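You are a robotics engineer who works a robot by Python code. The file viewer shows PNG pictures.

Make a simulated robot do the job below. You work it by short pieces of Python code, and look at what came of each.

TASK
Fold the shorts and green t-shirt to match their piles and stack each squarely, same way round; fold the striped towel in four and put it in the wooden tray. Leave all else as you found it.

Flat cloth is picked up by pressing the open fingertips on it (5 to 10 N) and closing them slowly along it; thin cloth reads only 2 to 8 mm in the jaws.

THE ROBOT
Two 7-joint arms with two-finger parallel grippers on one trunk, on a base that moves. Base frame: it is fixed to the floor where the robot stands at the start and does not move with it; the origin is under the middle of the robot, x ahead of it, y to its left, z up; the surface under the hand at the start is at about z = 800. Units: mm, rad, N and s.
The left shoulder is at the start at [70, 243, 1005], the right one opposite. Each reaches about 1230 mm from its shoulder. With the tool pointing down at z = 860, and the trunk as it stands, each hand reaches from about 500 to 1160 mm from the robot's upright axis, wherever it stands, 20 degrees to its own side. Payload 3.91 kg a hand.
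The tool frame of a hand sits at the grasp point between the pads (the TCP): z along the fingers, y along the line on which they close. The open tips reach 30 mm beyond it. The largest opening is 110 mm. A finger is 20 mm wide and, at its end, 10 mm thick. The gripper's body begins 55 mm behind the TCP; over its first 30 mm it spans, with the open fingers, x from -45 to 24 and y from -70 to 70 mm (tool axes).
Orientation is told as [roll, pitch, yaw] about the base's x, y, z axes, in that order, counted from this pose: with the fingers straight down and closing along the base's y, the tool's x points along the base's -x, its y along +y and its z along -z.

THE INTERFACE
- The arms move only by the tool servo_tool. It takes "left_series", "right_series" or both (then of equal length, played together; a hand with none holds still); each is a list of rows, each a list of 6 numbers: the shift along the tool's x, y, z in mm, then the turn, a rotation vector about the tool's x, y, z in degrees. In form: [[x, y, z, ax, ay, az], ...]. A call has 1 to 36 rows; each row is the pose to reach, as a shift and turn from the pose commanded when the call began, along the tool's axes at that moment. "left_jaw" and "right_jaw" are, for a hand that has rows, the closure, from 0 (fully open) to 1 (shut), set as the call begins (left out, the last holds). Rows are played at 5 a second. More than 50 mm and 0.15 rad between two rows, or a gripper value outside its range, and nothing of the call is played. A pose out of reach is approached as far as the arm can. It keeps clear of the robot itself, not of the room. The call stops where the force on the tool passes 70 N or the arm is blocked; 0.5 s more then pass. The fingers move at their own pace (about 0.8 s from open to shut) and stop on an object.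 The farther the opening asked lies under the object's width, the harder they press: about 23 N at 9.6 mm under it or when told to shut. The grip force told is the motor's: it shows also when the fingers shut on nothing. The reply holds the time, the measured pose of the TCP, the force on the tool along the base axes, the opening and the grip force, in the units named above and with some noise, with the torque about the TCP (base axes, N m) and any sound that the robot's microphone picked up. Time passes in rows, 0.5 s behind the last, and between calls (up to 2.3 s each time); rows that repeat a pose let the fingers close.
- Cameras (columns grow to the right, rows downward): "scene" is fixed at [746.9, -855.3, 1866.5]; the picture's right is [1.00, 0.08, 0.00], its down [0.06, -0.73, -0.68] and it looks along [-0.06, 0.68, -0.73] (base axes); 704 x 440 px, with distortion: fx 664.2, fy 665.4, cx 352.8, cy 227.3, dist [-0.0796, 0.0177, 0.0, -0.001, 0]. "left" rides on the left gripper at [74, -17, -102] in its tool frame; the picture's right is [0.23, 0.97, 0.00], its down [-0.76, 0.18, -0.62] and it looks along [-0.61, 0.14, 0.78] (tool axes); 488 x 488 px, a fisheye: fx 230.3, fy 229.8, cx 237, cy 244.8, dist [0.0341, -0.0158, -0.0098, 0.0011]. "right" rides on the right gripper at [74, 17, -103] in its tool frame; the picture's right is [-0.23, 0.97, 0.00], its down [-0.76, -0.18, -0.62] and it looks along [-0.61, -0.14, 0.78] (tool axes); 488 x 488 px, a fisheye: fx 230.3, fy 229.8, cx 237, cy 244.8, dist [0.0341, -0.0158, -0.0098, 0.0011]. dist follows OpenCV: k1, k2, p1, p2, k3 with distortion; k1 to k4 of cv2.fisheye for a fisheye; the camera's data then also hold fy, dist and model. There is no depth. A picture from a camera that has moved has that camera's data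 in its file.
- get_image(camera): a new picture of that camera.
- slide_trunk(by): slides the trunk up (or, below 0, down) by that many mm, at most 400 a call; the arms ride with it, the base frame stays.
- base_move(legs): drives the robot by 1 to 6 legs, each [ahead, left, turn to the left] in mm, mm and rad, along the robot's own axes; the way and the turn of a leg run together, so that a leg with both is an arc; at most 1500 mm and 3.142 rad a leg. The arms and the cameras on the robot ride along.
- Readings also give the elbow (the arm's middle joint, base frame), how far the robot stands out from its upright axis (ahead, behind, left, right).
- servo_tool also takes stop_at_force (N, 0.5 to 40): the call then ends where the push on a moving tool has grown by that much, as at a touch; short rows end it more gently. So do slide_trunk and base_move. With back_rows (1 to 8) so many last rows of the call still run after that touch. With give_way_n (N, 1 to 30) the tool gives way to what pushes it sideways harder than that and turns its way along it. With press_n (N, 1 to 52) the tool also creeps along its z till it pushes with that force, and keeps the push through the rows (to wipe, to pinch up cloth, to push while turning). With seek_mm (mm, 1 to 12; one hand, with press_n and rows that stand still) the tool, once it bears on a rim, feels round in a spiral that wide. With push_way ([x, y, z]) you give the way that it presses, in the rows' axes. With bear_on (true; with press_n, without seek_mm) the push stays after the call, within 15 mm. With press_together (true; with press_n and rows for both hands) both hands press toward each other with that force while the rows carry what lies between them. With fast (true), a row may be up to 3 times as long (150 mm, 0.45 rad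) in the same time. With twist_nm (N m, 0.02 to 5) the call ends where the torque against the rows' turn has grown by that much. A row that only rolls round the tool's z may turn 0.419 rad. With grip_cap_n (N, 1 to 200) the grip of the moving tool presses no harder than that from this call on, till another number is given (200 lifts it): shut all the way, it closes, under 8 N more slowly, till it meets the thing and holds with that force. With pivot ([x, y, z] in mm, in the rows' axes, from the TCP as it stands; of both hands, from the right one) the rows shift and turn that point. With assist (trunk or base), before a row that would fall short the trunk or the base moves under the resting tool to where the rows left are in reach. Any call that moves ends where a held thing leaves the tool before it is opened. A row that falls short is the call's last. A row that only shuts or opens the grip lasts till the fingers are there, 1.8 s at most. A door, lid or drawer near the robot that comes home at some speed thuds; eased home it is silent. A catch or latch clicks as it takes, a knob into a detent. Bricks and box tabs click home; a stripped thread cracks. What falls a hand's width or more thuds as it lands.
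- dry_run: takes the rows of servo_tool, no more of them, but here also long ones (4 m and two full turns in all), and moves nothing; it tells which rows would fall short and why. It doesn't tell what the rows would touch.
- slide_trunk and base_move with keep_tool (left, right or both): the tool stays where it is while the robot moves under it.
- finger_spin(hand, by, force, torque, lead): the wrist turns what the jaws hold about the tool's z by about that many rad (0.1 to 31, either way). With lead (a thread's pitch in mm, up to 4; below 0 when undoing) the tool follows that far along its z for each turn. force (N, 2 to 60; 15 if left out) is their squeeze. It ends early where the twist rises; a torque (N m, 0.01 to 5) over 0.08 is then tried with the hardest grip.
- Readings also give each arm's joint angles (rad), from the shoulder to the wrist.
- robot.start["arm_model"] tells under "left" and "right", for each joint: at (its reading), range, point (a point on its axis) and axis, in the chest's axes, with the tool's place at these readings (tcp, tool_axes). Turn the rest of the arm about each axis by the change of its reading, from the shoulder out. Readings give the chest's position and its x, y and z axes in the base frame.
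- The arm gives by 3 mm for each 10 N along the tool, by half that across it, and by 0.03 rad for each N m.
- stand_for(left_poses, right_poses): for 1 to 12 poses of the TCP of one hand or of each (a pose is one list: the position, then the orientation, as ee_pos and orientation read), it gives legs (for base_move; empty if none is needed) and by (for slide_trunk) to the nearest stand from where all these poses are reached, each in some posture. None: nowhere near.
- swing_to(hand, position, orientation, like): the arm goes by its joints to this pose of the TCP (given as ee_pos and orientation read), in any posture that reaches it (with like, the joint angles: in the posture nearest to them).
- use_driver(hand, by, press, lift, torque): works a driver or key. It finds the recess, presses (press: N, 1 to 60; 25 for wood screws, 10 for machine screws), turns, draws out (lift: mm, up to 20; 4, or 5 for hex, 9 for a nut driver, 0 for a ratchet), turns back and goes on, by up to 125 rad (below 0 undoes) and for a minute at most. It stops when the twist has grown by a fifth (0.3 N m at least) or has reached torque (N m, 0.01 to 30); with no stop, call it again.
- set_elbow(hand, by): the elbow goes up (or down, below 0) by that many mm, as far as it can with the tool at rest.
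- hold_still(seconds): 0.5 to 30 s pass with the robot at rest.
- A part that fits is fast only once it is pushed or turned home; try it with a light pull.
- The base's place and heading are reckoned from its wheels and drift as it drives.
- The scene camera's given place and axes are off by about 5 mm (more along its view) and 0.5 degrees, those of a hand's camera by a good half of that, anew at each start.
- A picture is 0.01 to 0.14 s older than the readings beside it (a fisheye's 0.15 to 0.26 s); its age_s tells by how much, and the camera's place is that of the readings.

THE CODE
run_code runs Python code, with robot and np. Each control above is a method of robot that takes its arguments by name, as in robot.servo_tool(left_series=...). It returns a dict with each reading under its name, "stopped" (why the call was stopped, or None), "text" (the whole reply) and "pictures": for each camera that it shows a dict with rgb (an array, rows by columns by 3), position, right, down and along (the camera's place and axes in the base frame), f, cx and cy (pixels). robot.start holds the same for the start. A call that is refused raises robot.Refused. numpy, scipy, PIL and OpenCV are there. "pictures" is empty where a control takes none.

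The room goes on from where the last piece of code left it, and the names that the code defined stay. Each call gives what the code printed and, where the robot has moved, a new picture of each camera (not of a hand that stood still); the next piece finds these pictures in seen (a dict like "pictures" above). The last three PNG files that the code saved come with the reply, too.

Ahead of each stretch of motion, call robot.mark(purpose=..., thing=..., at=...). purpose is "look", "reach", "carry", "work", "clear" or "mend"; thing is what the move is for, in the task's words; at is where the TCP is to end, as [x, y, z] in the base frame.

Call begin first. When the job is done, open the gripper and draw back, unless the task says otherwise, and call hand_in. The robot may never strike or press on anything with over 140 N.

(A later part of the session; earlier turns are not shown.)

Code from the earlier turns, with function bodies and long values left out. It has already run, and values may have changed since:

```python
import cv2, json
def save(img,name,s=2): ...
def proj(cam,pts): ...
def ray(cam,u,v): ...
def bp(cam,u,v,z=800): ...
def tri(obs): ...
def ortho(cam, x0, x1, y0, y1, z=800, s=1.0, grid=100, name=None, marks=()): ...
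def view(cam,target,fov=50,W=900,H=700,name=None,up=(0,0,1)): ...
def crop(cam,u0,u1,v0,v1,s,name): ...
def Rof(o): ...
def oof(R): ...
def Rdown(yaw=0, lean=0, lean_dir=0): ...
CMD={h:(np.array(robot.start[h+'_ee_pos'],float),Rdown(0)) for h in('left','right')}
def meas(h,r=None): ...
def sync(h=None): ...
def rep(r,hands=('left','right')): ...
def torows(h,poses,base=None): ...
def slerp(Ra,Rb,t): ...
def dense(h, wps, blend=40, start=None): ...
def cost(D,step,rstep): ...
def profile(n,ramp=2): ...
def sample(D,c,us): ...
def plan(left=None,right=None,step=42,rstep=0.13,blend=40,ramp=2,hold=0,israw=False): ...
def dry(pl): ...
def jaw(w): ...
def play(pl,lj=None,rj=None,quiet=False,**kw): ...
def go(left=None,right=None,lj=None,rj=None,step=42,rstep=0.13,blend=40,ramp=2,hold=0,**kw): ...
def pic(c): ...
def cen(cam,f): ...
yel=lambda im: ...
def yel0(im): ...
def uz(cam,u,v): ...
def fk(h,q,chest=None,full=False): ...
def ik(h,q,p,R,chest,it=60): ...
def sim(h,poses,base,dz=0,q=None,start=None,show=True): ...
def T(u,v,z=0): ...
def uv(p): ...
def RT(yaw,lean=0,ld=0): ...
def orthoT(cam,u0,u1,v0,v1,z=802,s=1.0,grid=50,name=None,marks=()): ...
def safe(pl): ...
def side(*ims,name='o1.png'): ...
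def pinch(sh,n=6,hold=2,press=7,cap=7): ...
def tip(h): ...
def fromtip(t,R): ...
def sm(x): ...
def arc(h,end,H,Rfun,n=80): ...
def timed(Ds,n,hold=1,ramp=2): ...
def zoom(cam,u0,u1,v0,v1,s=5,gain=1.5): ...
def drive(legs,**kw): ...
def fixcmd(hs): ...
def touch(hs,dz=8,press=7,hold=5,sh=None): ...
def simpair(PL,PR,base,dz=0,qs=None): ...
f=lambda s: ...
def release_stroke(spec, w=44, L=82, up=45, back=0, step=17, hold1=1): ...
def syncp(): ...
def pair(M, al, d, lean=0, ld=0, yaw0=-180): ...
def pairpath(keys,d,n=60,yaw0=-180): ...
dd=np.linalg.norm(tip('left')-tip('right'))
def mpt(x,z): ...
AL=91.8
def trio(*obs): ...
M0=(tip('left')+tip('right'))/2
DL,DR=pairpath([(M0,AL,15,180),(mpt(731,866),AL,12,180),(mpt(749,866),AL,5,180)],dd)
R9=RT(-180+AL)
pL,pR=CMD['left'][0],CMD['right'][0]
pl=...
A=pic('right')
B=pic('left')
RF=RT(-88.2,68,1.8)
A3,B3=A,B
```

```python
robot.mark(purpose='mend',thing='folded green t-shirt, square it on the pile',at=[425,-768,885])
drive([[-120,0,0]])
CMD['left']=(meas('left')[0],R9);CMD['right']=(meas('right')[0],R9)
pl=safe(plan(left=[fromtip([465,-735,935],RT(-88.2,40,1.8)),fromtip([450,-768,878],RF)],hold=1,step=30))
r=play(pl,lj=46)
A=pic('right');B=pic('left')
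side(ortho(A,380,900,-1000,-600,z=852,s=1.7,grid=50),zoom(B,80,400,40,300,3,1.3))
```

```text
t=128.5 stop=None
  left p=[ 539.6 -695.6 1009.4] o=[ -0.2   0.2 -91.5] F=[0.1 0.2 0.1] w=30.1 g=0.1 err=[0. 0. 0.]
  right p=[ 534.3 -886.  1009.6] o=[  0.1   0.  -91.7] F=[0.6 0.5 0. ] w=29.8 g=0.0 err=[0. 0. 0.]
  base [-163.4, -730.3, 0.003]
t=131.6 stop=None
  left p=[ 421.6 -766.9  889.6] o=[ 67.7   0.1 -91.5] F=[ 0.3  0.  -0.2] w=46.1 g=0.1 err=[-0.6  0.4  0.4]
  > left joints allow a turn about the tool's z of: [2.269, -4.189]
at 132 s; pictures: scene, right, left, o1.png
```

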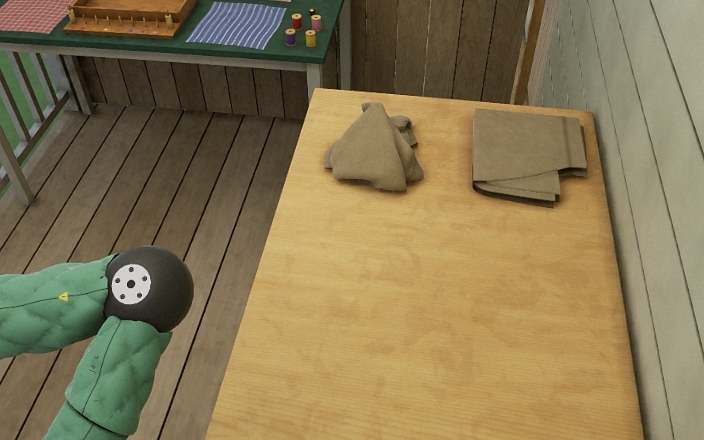

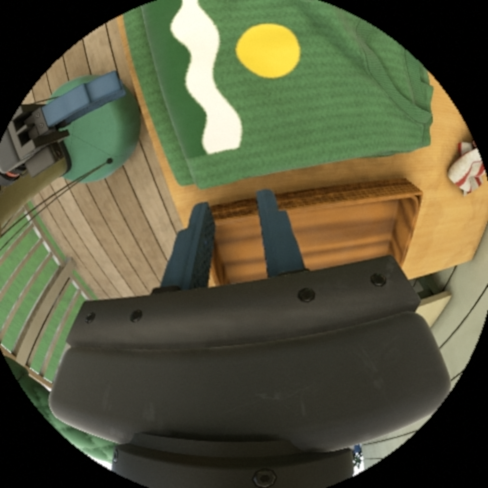

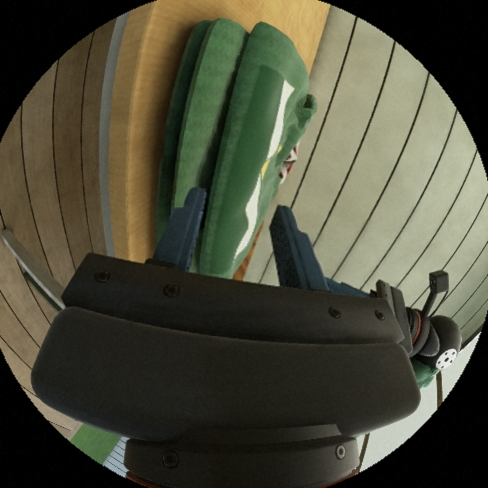

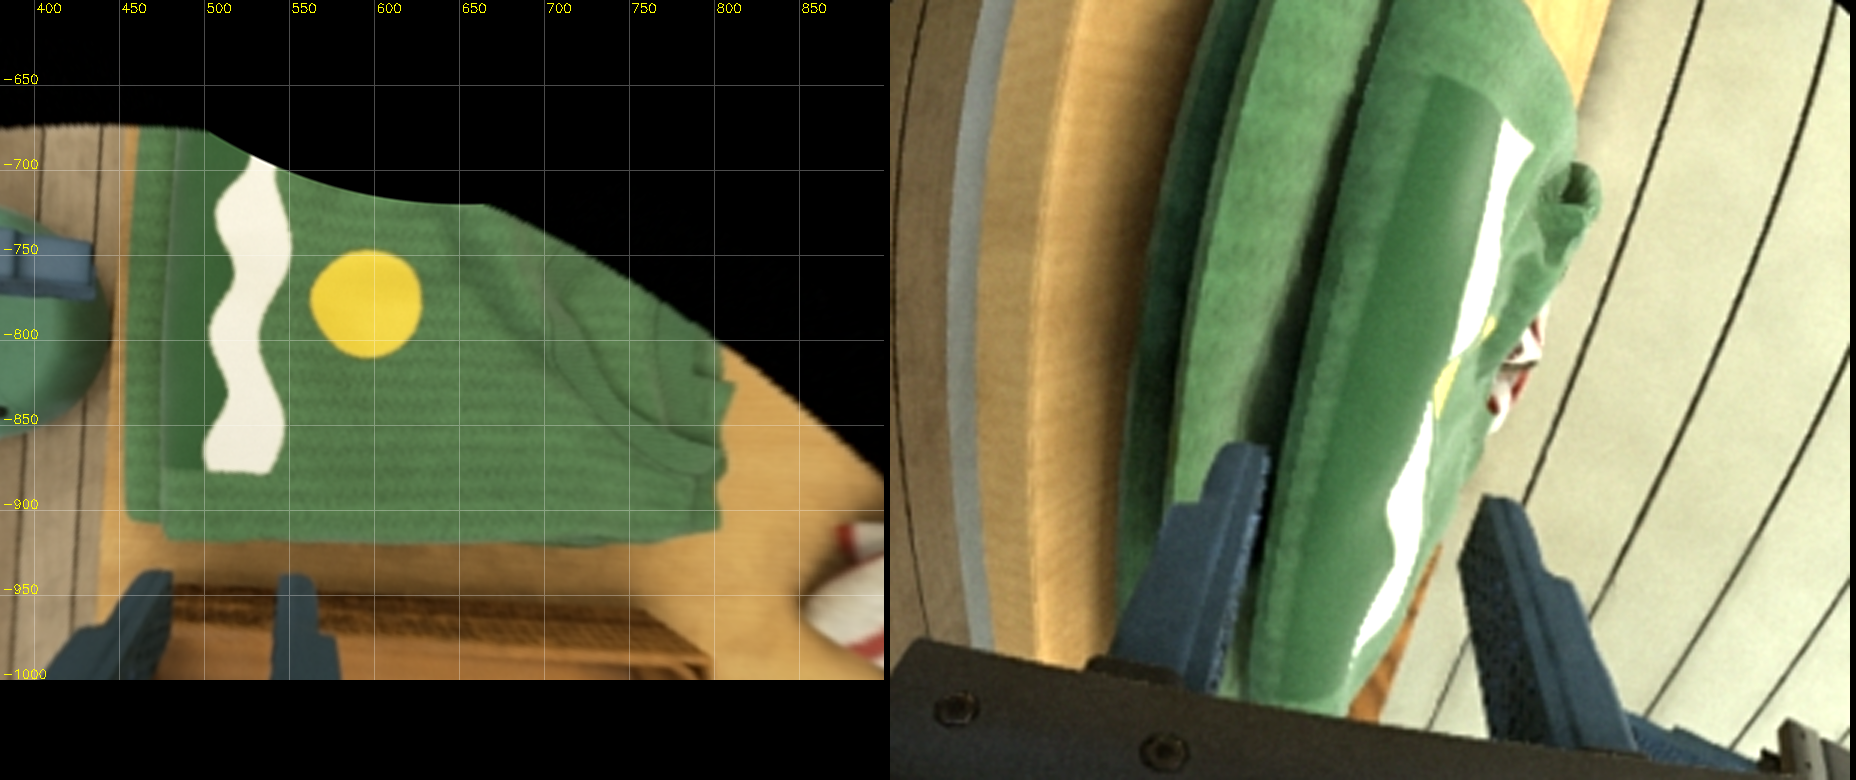

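```python
print(B['position'])
def plane_view(cam,o,e1,e2,r1,r2,s=4,grid=10):
    a=np.arange(r1[0],r1[1],1/s);b=np.arange(r2[1],r2[0],-1/s);Aa,Bb=np.meshgrid(a,b)
    pts=np.asarray(o,float)+Aa[...,None]*np.asarray(e1,float)+Bb[...,None]*np.asarray(e2,float)
    q=proj(cam,pts).astype(np.float32);im=np.ascontiguousarray(cv2.remap(cam['rgb'],q[...,0],q[...,1],cv2.INTER_CUBIC));ov=im.copy()
    for g in range(int(np.ceil(r2[0]/grid)*grid),int(r2[1]),grid):
        y=int((r2[1]-g)*s);cv2.line(ov,(0,y),(im.shape[1],y),(255,255,255),1);cv2.putText(im,str(g),(2,y-2),0,.42,(255,255,0),1)
    for g in range(int(np.ceil(r1[0]/grid/2)*grid*2),int(r1[1]),grid*2):
        x=int((g-r1[0])*s);cv2.line(ov,(x,0),(x,im.shape[0]),(255,255,255),1);cv2.putText(im,str(g),(x+2,12),0,.42,(255,255,0),1)
    return cv2.addWeighted(ov,.25,im,.75,0)
side(plane_view(B,[448,0,0],[0,-1,0],[0,0,1],(630,800),(780,900),5),plane_view(B,[480,0,0],[0,-1,0],[0,0,1],(630,800),(780,900),5))
print('wave left end',tri([(B,80+(1532-890)/3,40+146/3),(B3,*proj(B3,np.array([546,-688,850.])))]))
print('band corner',tri([(B,80+(1432-890)/3,40+72/3),(B3,*proj(B3,np.array([486,-677,850.])))]))
```

```text
[ 321.5 -690.4  912.2]
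wave left end (array([ 554.27628988, -682.15959732,  871.9202757 ]), [np.float64(0.24448619575503694), np.float64(0.24448619575452465)])
band corner (array([ 489.62626283, -674.18432759,  856.1187747 ]), [np.float64(1.514349188296253), np.float64(1.5143491882961408)])
at 132 s; pictures: o1.png
```

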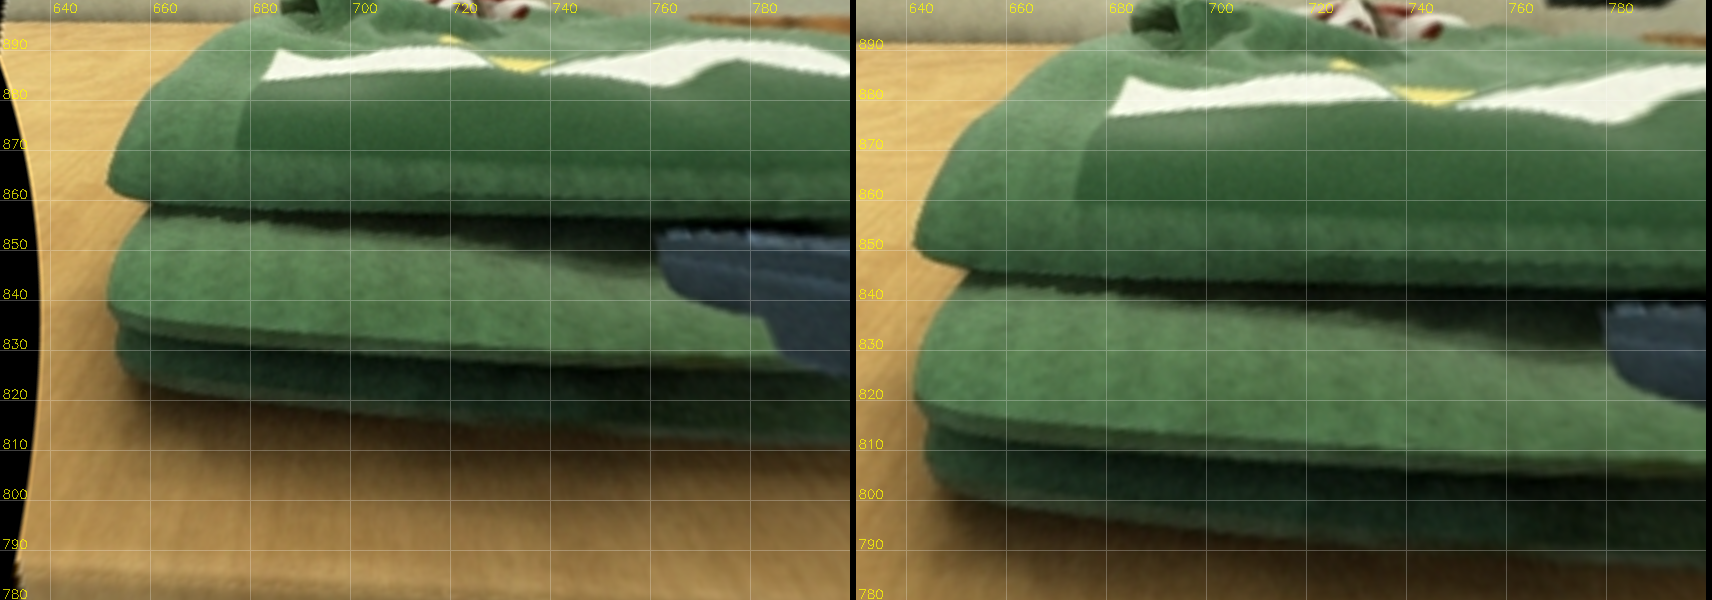

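```python
robot.mark(purpose='mend',thing='folded green t-shirt, square it on the pile',at=[473,-768,871])
r=go(left=[fromtip([472,-768,861],RF),fromtip([501,-768,858.5],RF)],step=7,blend=8,hold=1)
A=pic('right');B=pic('left')
side(zoom(A,40,280,0,200,3.5,1.2),zoom(B,120,360,80,290,3.5,1.3))
```

```text
t=134.1 stop=None
  left p=[ 470.1 -767.1  873.1] o=[ 67.8   0.  -91.6] F=[-6.1  0.6 11.2] w=44.2 g=0.0 err=[-3.1  0.2  3.4]
  > left joints allow a turn about the tool's z of: [4.189, -4.189]
at 134 s; pictures: scene, left, o1.png
```

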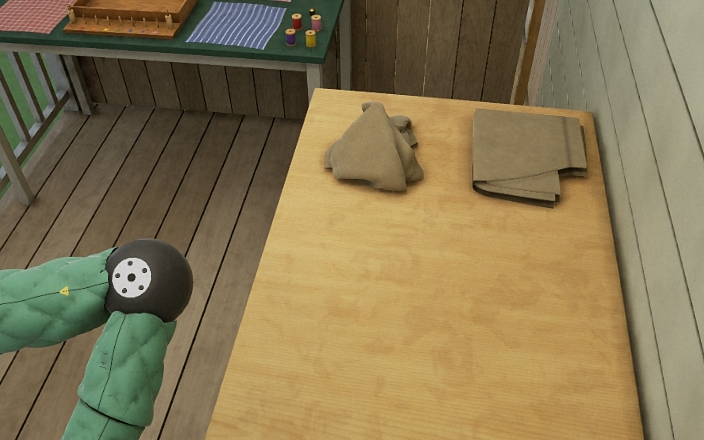

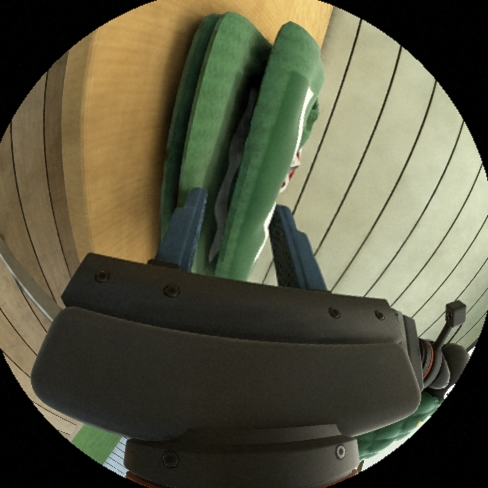

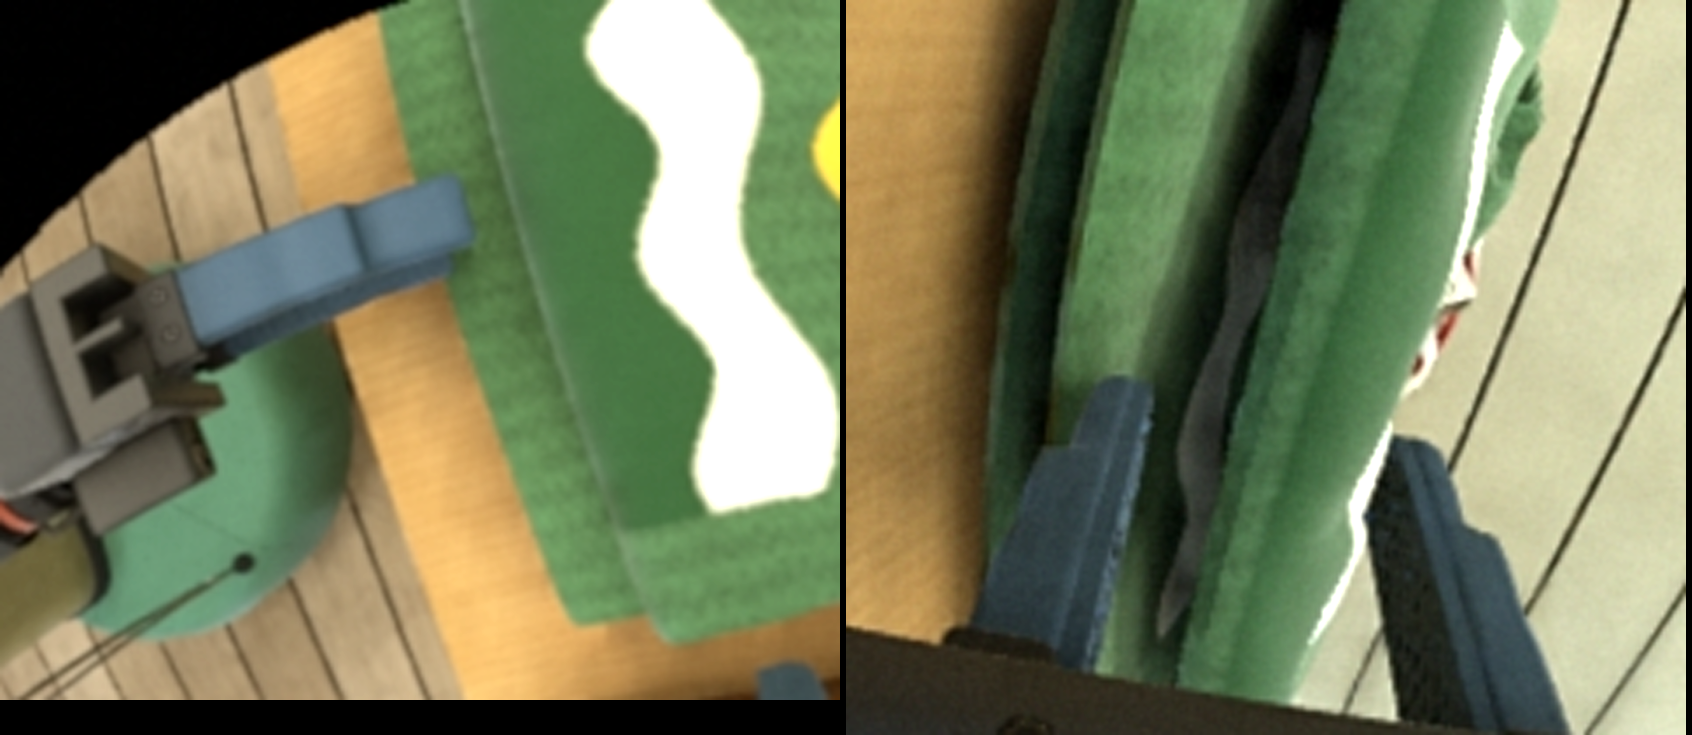

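```python
side(ortho(A,380,900,-1000,-600,z=830,s=1.7,grid=50),ortho(seen['right'] if False else A3,380,900,-1000,-600,z=830,s=1.7,grid=50))
side(plane_view(B,[470,0,0],[0,-1,0],[0,0,1],(630,800),(780,900),5),name='o2.png')
```

```text
at 134 s; pictures: o1.png, o2.png
```

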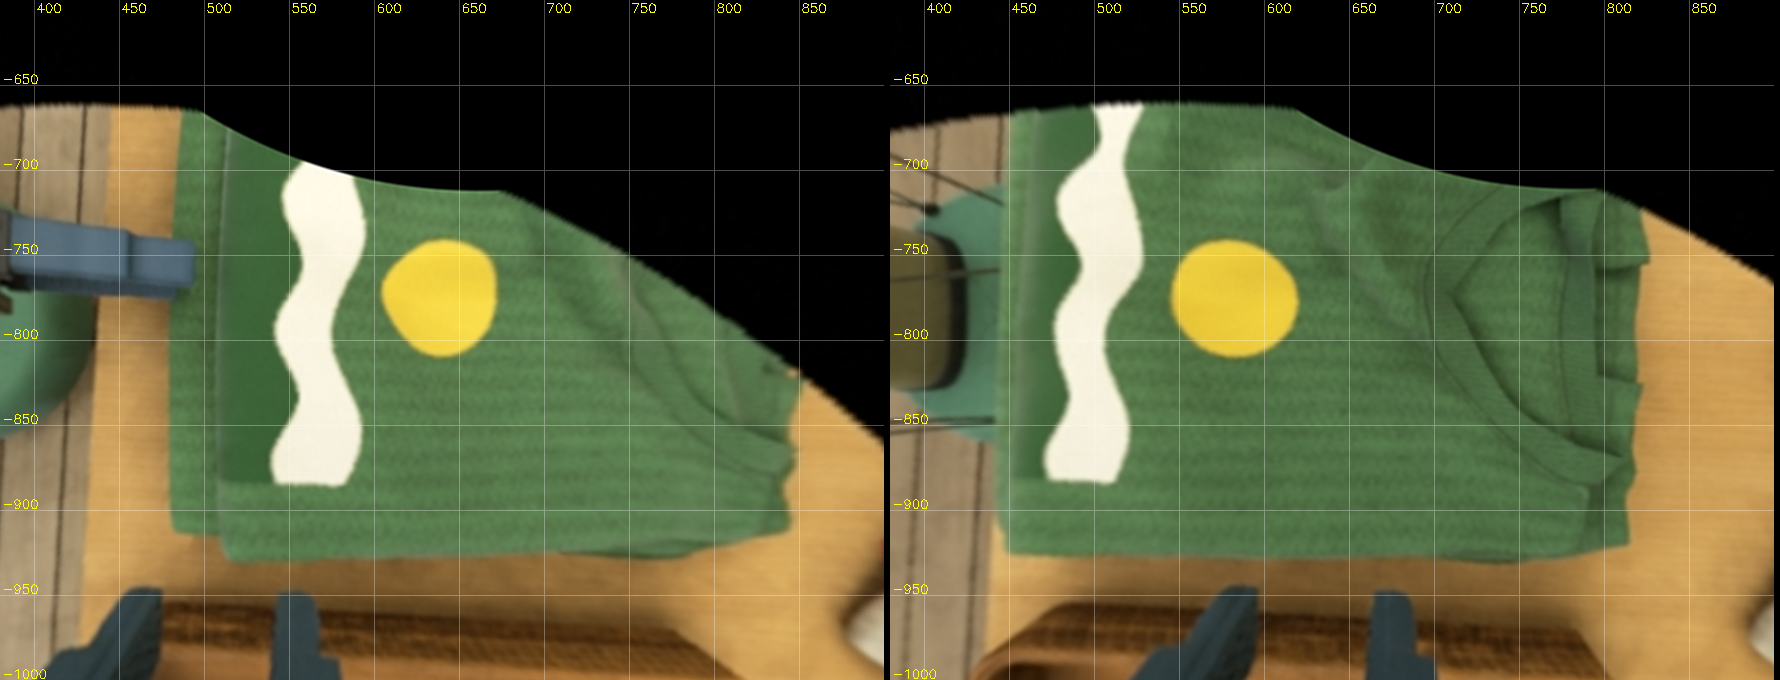

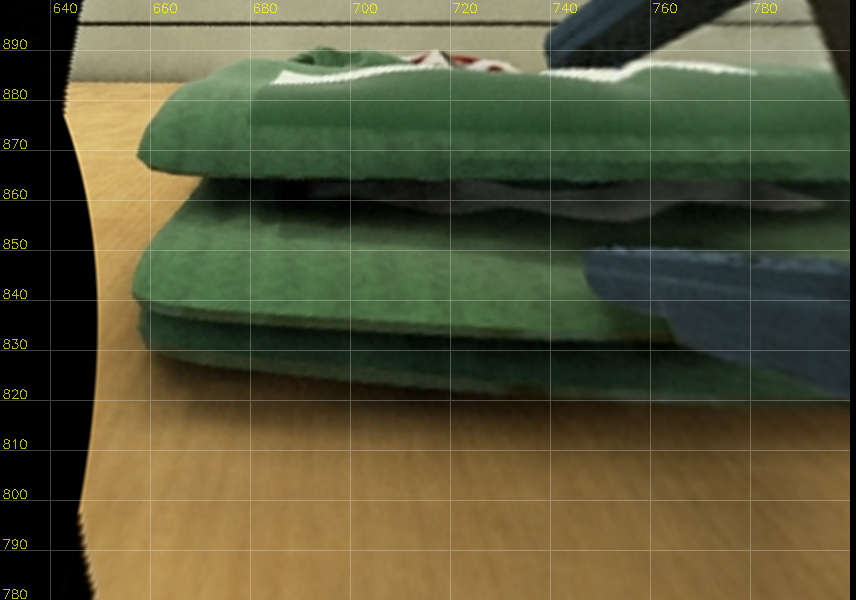

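```python
robot.mark(purpose='mend',thing='t-shirt pile, back to its place',at=[435,-768,871])
r=go(left=[fromtip([463,-767,859],RF)],step=6,hold=1)
A=pic('right');B=pic('left')
side(ortho(A,380,900,-1000,-600,z=830,s=1.7,grid=50),zoom(B,120,360,80,290,3.5,1.3))
```

```text
t=136.8 stop=None
  left p=[ 434.9 -765.6  870.5] o=[ 67.7   0.1 -91.5] F=[ 0.2  0.2 -0.1] w=46.1 g=0.1 err=[-0.3  0.7  0.3]
  > left joints allow a turn about the tool's z of: [4.189, -4.189]
at 137 s; pictures: scene, left, o1.png
```

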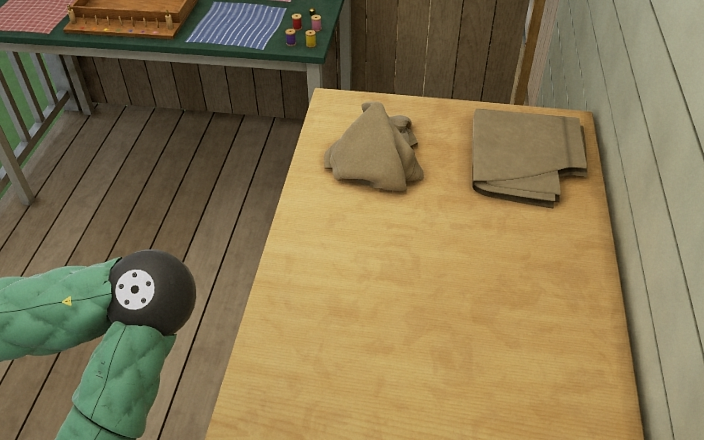

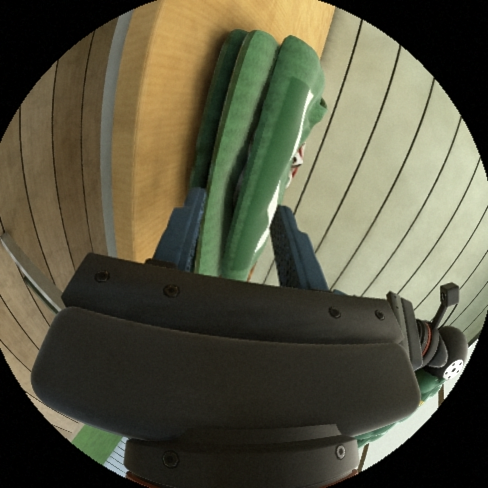

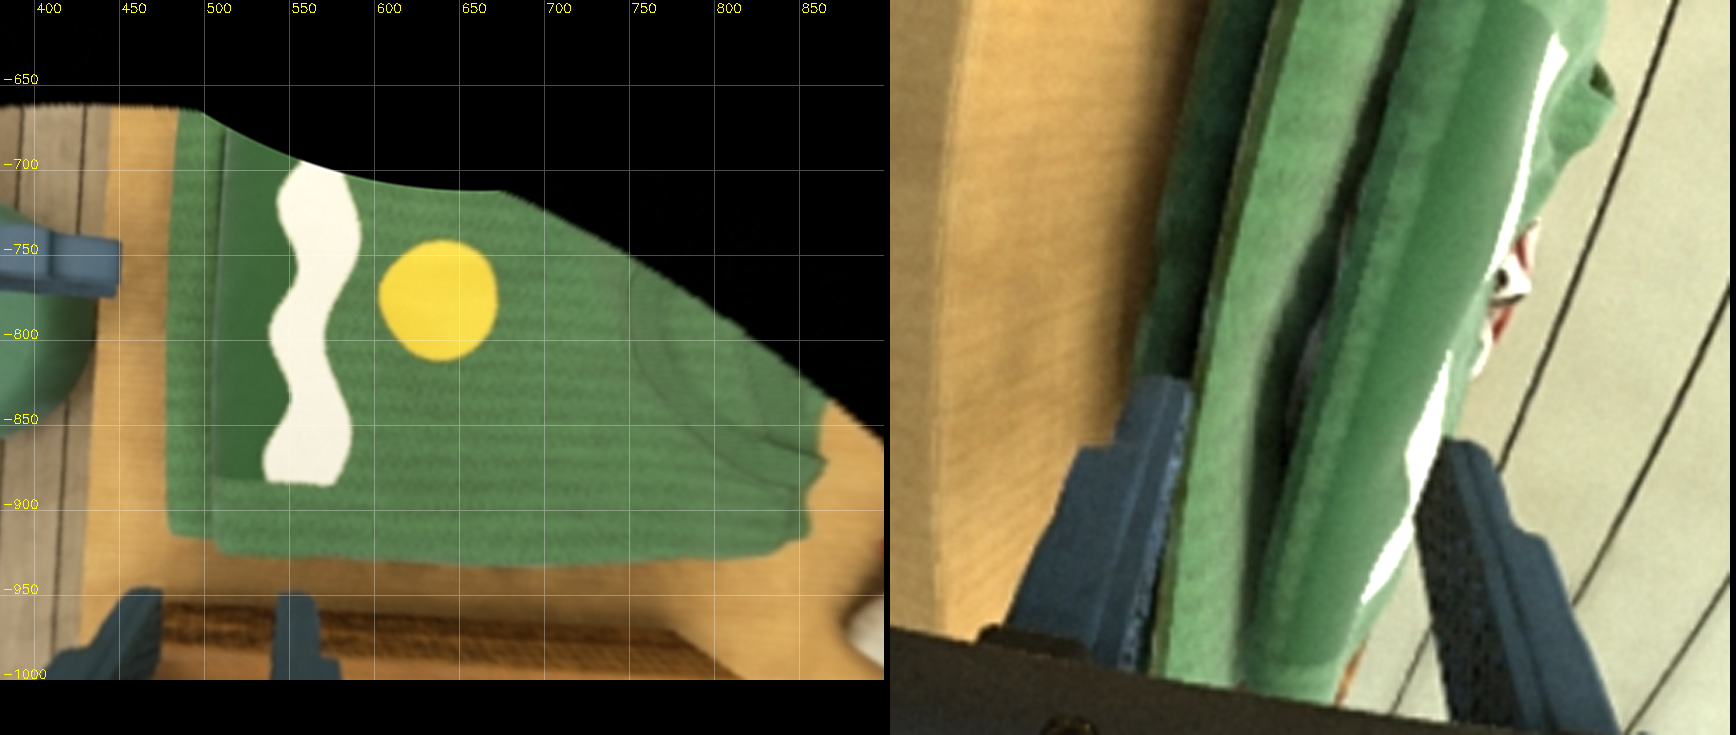

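```python
robot.mark(purpose='mend',thing='t-shirt pile and folded shirt',at=[477,-768,880])
r=go(left=[fromtip([466,-767,880],RF),fromtip([505,-768,880],RF)],step=12,blend=10)
r=go(left=[fromtip([505,-768,862],RF)],step=1.5,ramp=0,stop_at_force=2)
t=meas('left')[0]+30*RF[:,2];print('tip',t,'outer corner z',t[2]-33*.927)
A=pic('right');B=pic('left')
side(zoom(A,40,280,0,200,3.5,1.2),zoom(B,120,360,80,290,3.5,1.3))
```

```text
t=138.8 stop=None
  left p=[ 477.1 -767.   891.2] o=[ 67.7   0.1 -91.5] F=[ 0.1  0.5 -0.4] w=46.1 g=0.0 err=[-0.1  0.3 -0. ]
  > left joints allow a turn about the tool's z of: [4.189, -4.189]
t=141.0 stop=stopped in row 9 (left hand): the force on the tool changed by as much as was asked; the commanded pose now lies on the row's line, as far along as the tool got
  left p=[ 476.6 -766.6  881.7] o=[ 67.7   0.1 -91.5] F=[ 0.2  0.2 -0.1] w=46.1 g=0.1 err=[-0.6  0.7  8.5]
  > left joints allow a turn about the tool's z of: [4.189, -4.189]
  > stopped in row 9 (left hand): the force on the tool changed by as much as was asked; the commanded pose now lies on the row's line, as far along as the tool got
tip [ 504.40598395 -767.32812531  870.4618022 ] outer corner z 839.8708021975227
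at 141 s; pictures: scene, left, o1.png
```

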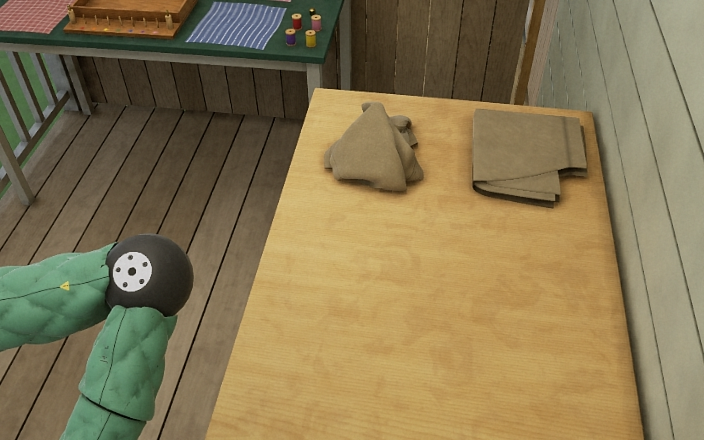

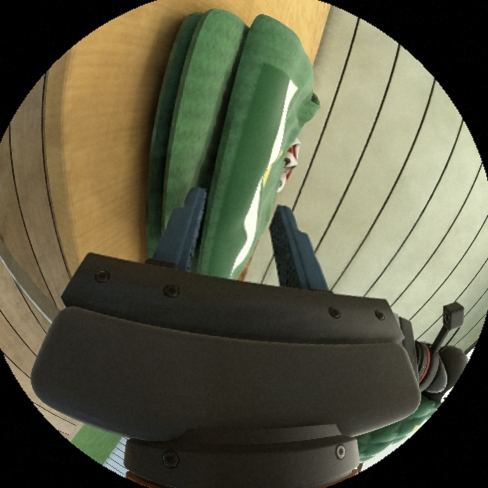

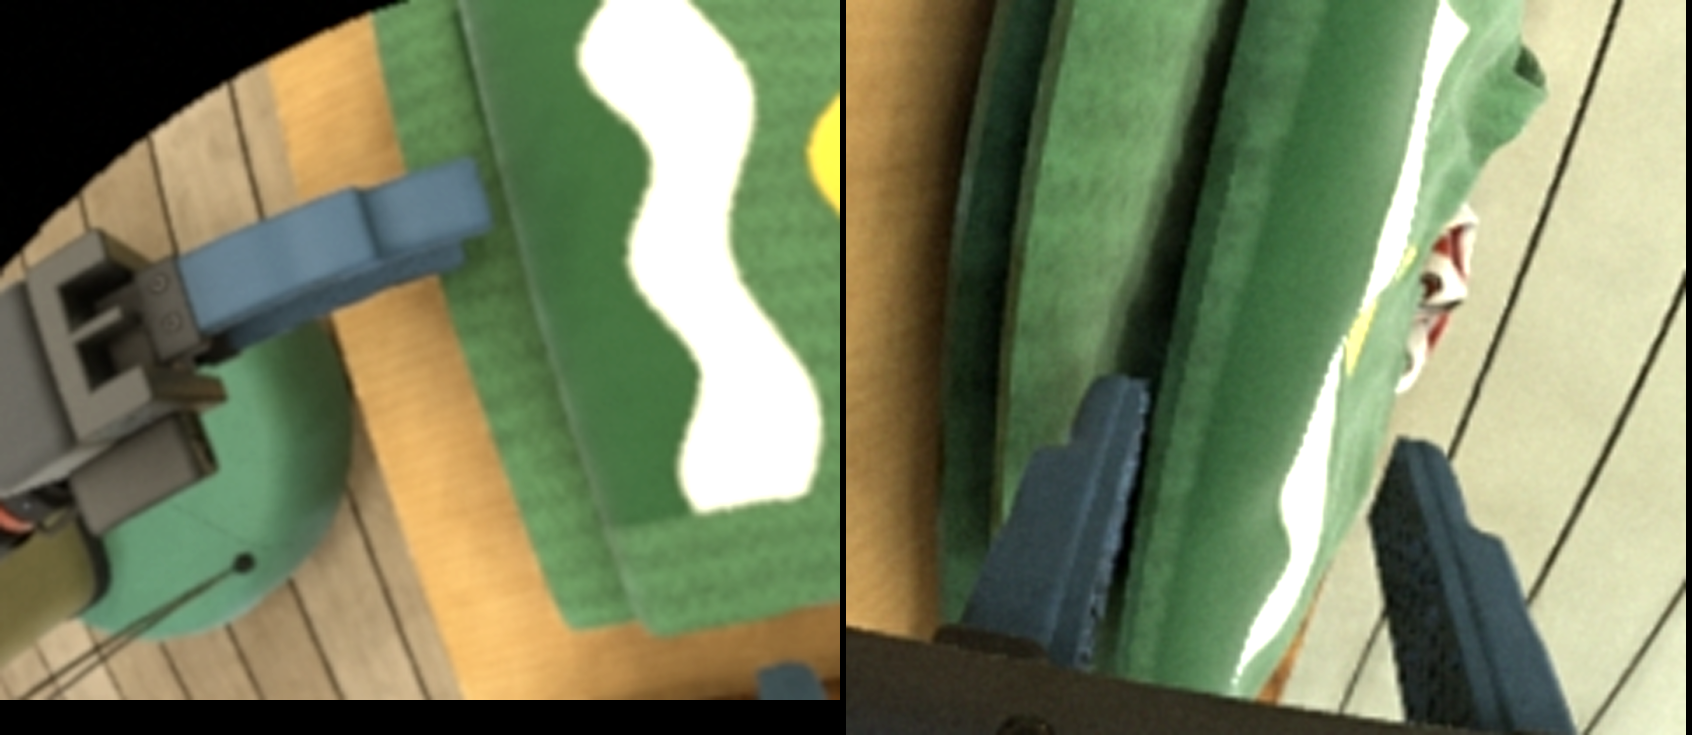

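```python
CMD['left']=(meas('left')[0],RF)
robot.mark(purpose='mend',thing='folded green t-shirt, square it on the pile',at=[503,-768,882])
r=go(left=[fromtip([506,-768,871.5],RF),fromtip([530,-768,871],RF)],step=4,blend=3,hold=1,stop_at_force=3)
A=pic('right');B=pic('left')
side(zoom(A,40,280,0,200,3.5,1.2),zoom(B,120,360,80,290,3.5,1.3))
```

```text
t=143.2 stop=None
  left p=[ 502.2 -767.4  882.4] o=[ 67.7   0.1 -91.5] F=[ 0.   0.3 -0.4] w=46.1 g=0.0 err=[ 0.  -0.1  0.2]
  > left joints allow a turn about the tool's z of: [4.189, -4.189]
at 143 s; pictures: scene, left, o1.png
```

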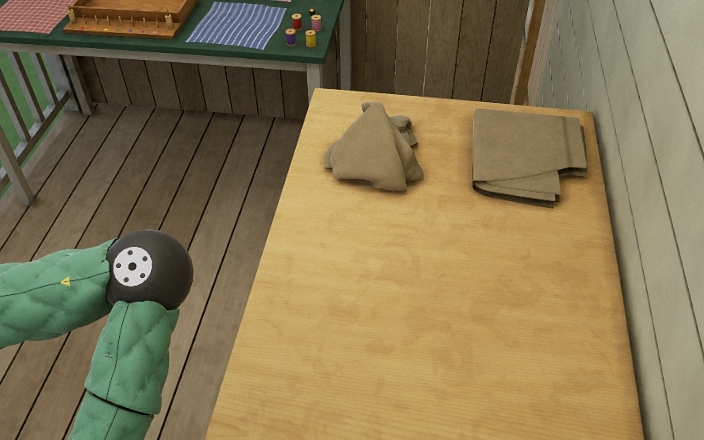

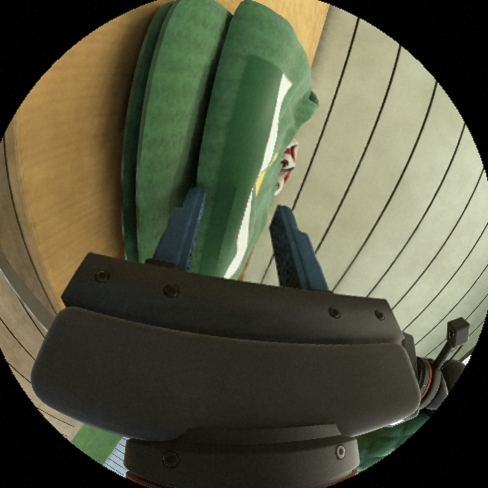

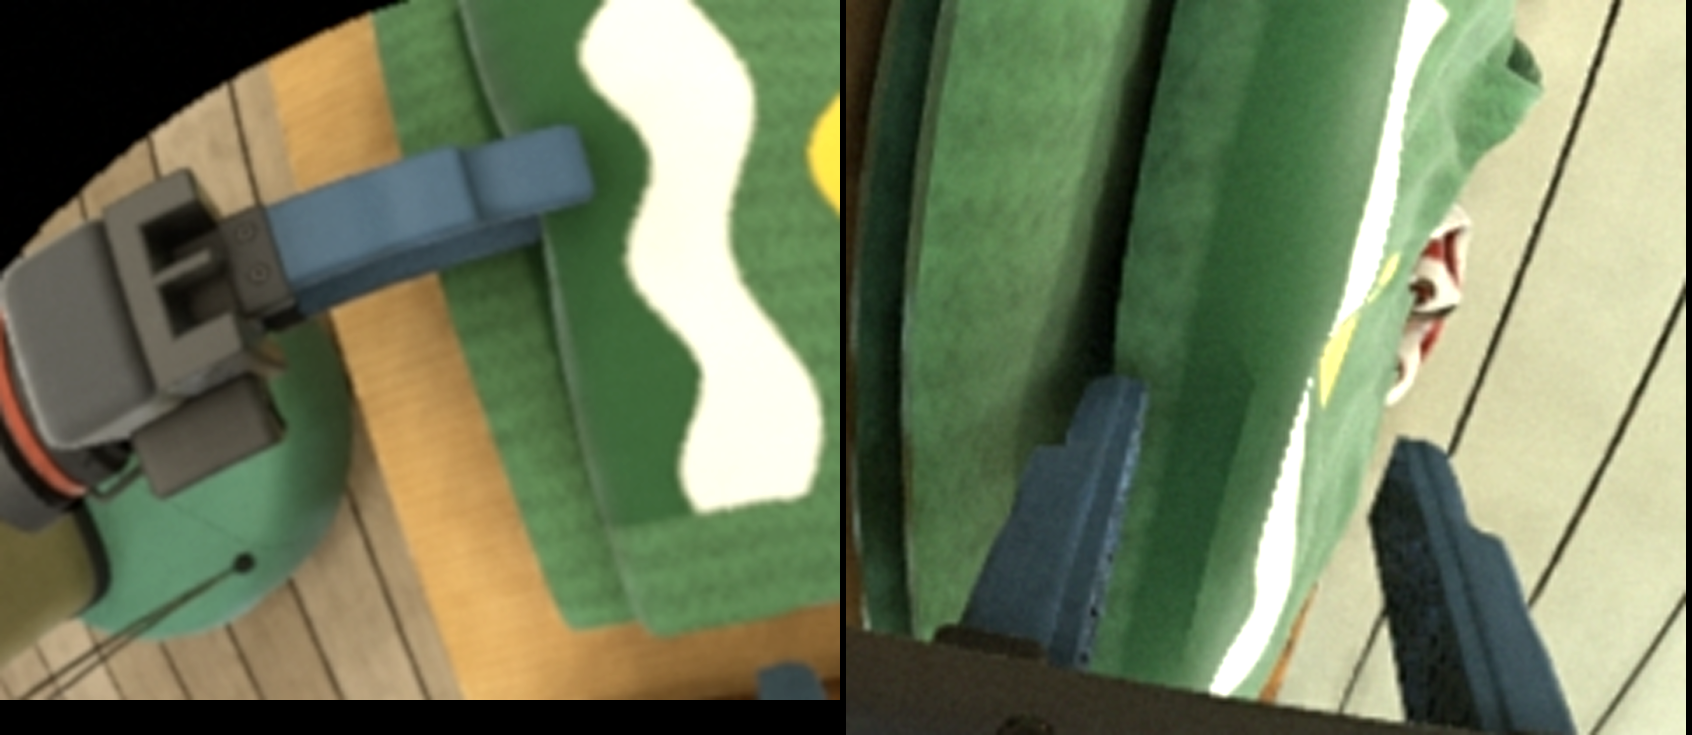

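```python
up=np.array([.375,0,.927]);p0=CMD['left'][0]
robot.mark(purpose='mend',thing='folded green t-shirt, square it on the pile',at=list(p0-up*17))
pl={'left':[(p0-up*17*np.clip((i-0.5)/13,0,1)+np.array([7,0,0])*min(1,i/10),RF) for i in range(15)]}
r=play(pl,lj=0,grip_cap_n=7)
A=pic('right');B=pic('left')
side(zoom(A,40,280,0,200,3.5,1.2),zoom(B,120,360,80,290,3.5,1.3))
```

```text
t=149.4 stop=None
  left p=[ 502.7 -767.4  866. ] o=[ 67.8   0.2 -91.5] F=[0.1 0.1 0.3] w=3.4 g=8.8 err=[-0.1 -0.1 -0.5]
  > left joints allow a turn about the tool's z of: [4.189, -4.189]
at 150 s; pictures: scene, left, o1.png
```

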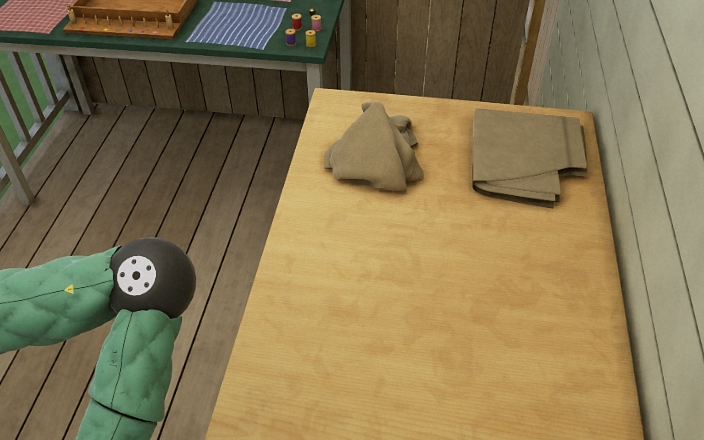

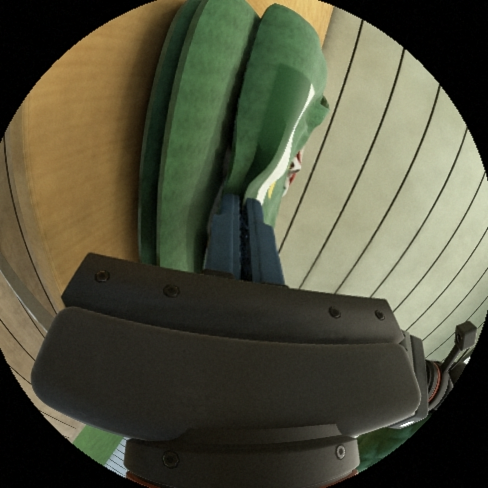

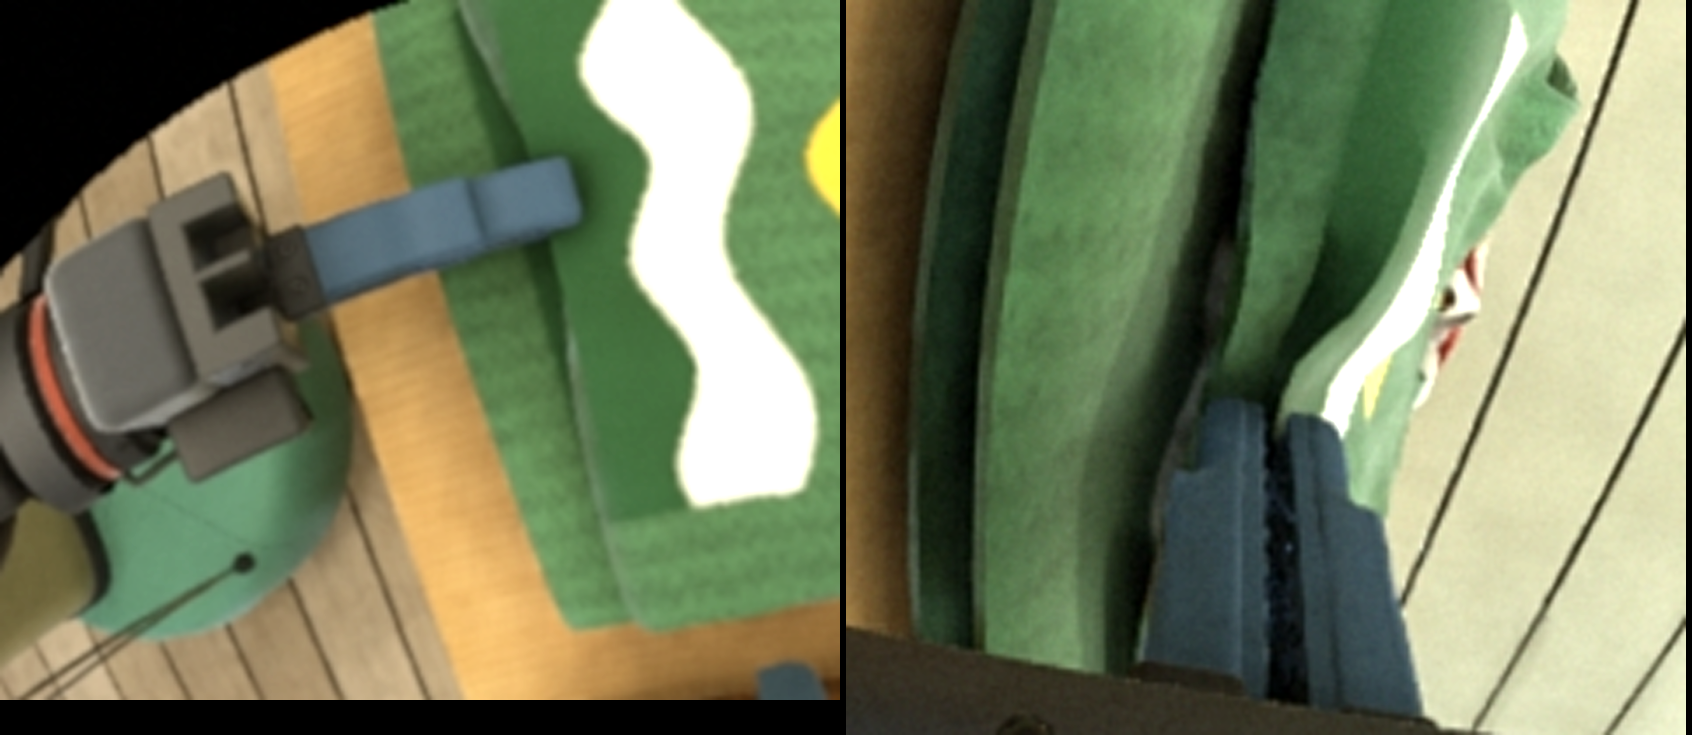

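```python
p0=CMD['left'][0]
robot.mark(purpose='mend',thing='folded green t-shirt, square it on the pile',at=list(p0+[-45,1,1]))
r=go(left=[(p0+[-45,1,1],RF)],lj=0,step=5,hold=1,grip_cap_n=25)
A=pic('right');B=pic('left')
side(ortho(A,380,900,-1000,-600,z=852,s=1.7,grid=50),zoom(B,120,360,20,290,3,1.3))
```

```text
t=152.3 stop=None
  left p=[ 458.2 -767.1  867.2] o=[ 67.9   0.3 -91.5] F=[ 1.3  0.1 -0.1] w=2.9 g=22.8 err=[ 0.4 -0.8 -0.3]
  > left joints allow a turn about the tool's z of: [4.189, -4.189]
at 153 s; pictures: scene, left, o1.png
```

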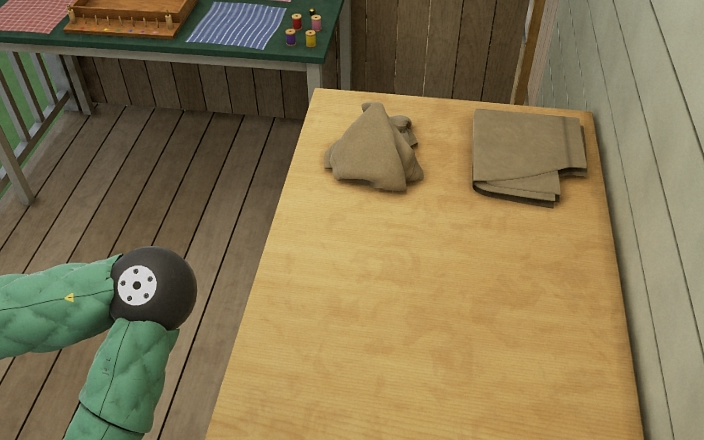

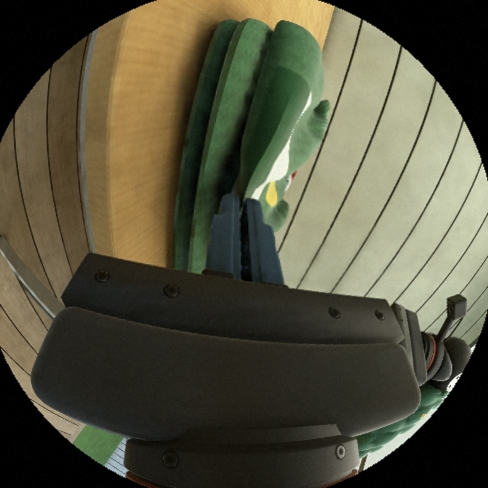

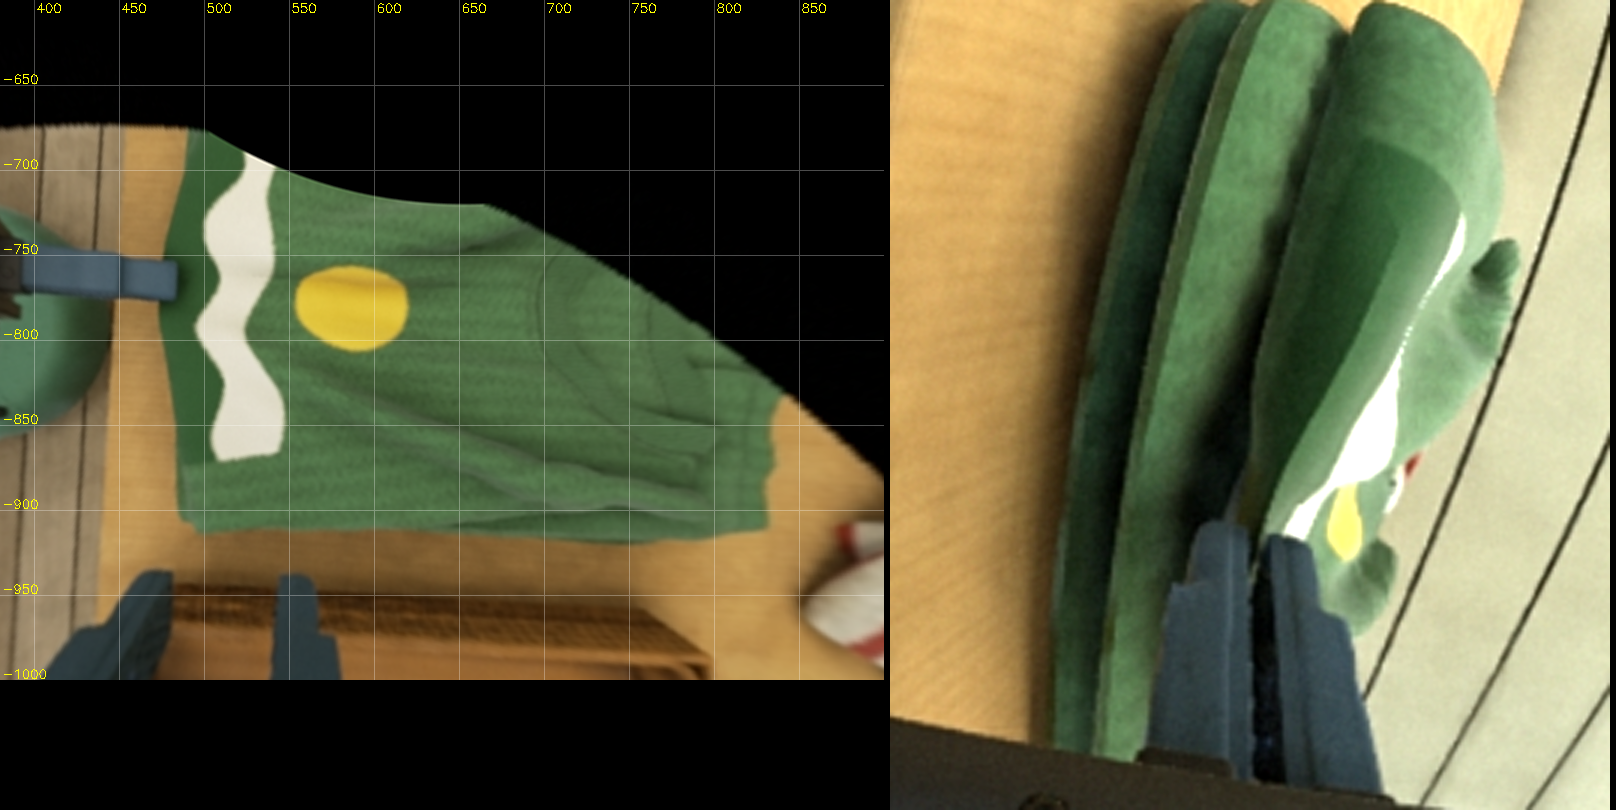

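```python
p0=CMD['left'][0]
robot.mark(purpose='mend',thing='folded green t-shirt, square it on the pile',at=list(p0+[-30,1,0]))
r=go(left=[(p0+[-30,1,0],RF)],lj=0,step=5,hold=1)
A=pic('right');B=pic('left')
side(ortho(A,380,900,-1000,-600,z=852,s=1.7,grid=50),zoom(B,120,360,20,290,3,1.3))
```

```text
t=155.0 stop=None
  left p=[ 428.  -765.3  867.5] o=[ 67.8   0.3 -91.5] F=[1.2 0.  0.1] w=2.9 g=23.3 err=[ 0.2 -0.   0. ]
  > left joints allow a turn about the tool's z of: [4.363, -4.189]
at 155 s; pictures: scene, left, o1.png
```

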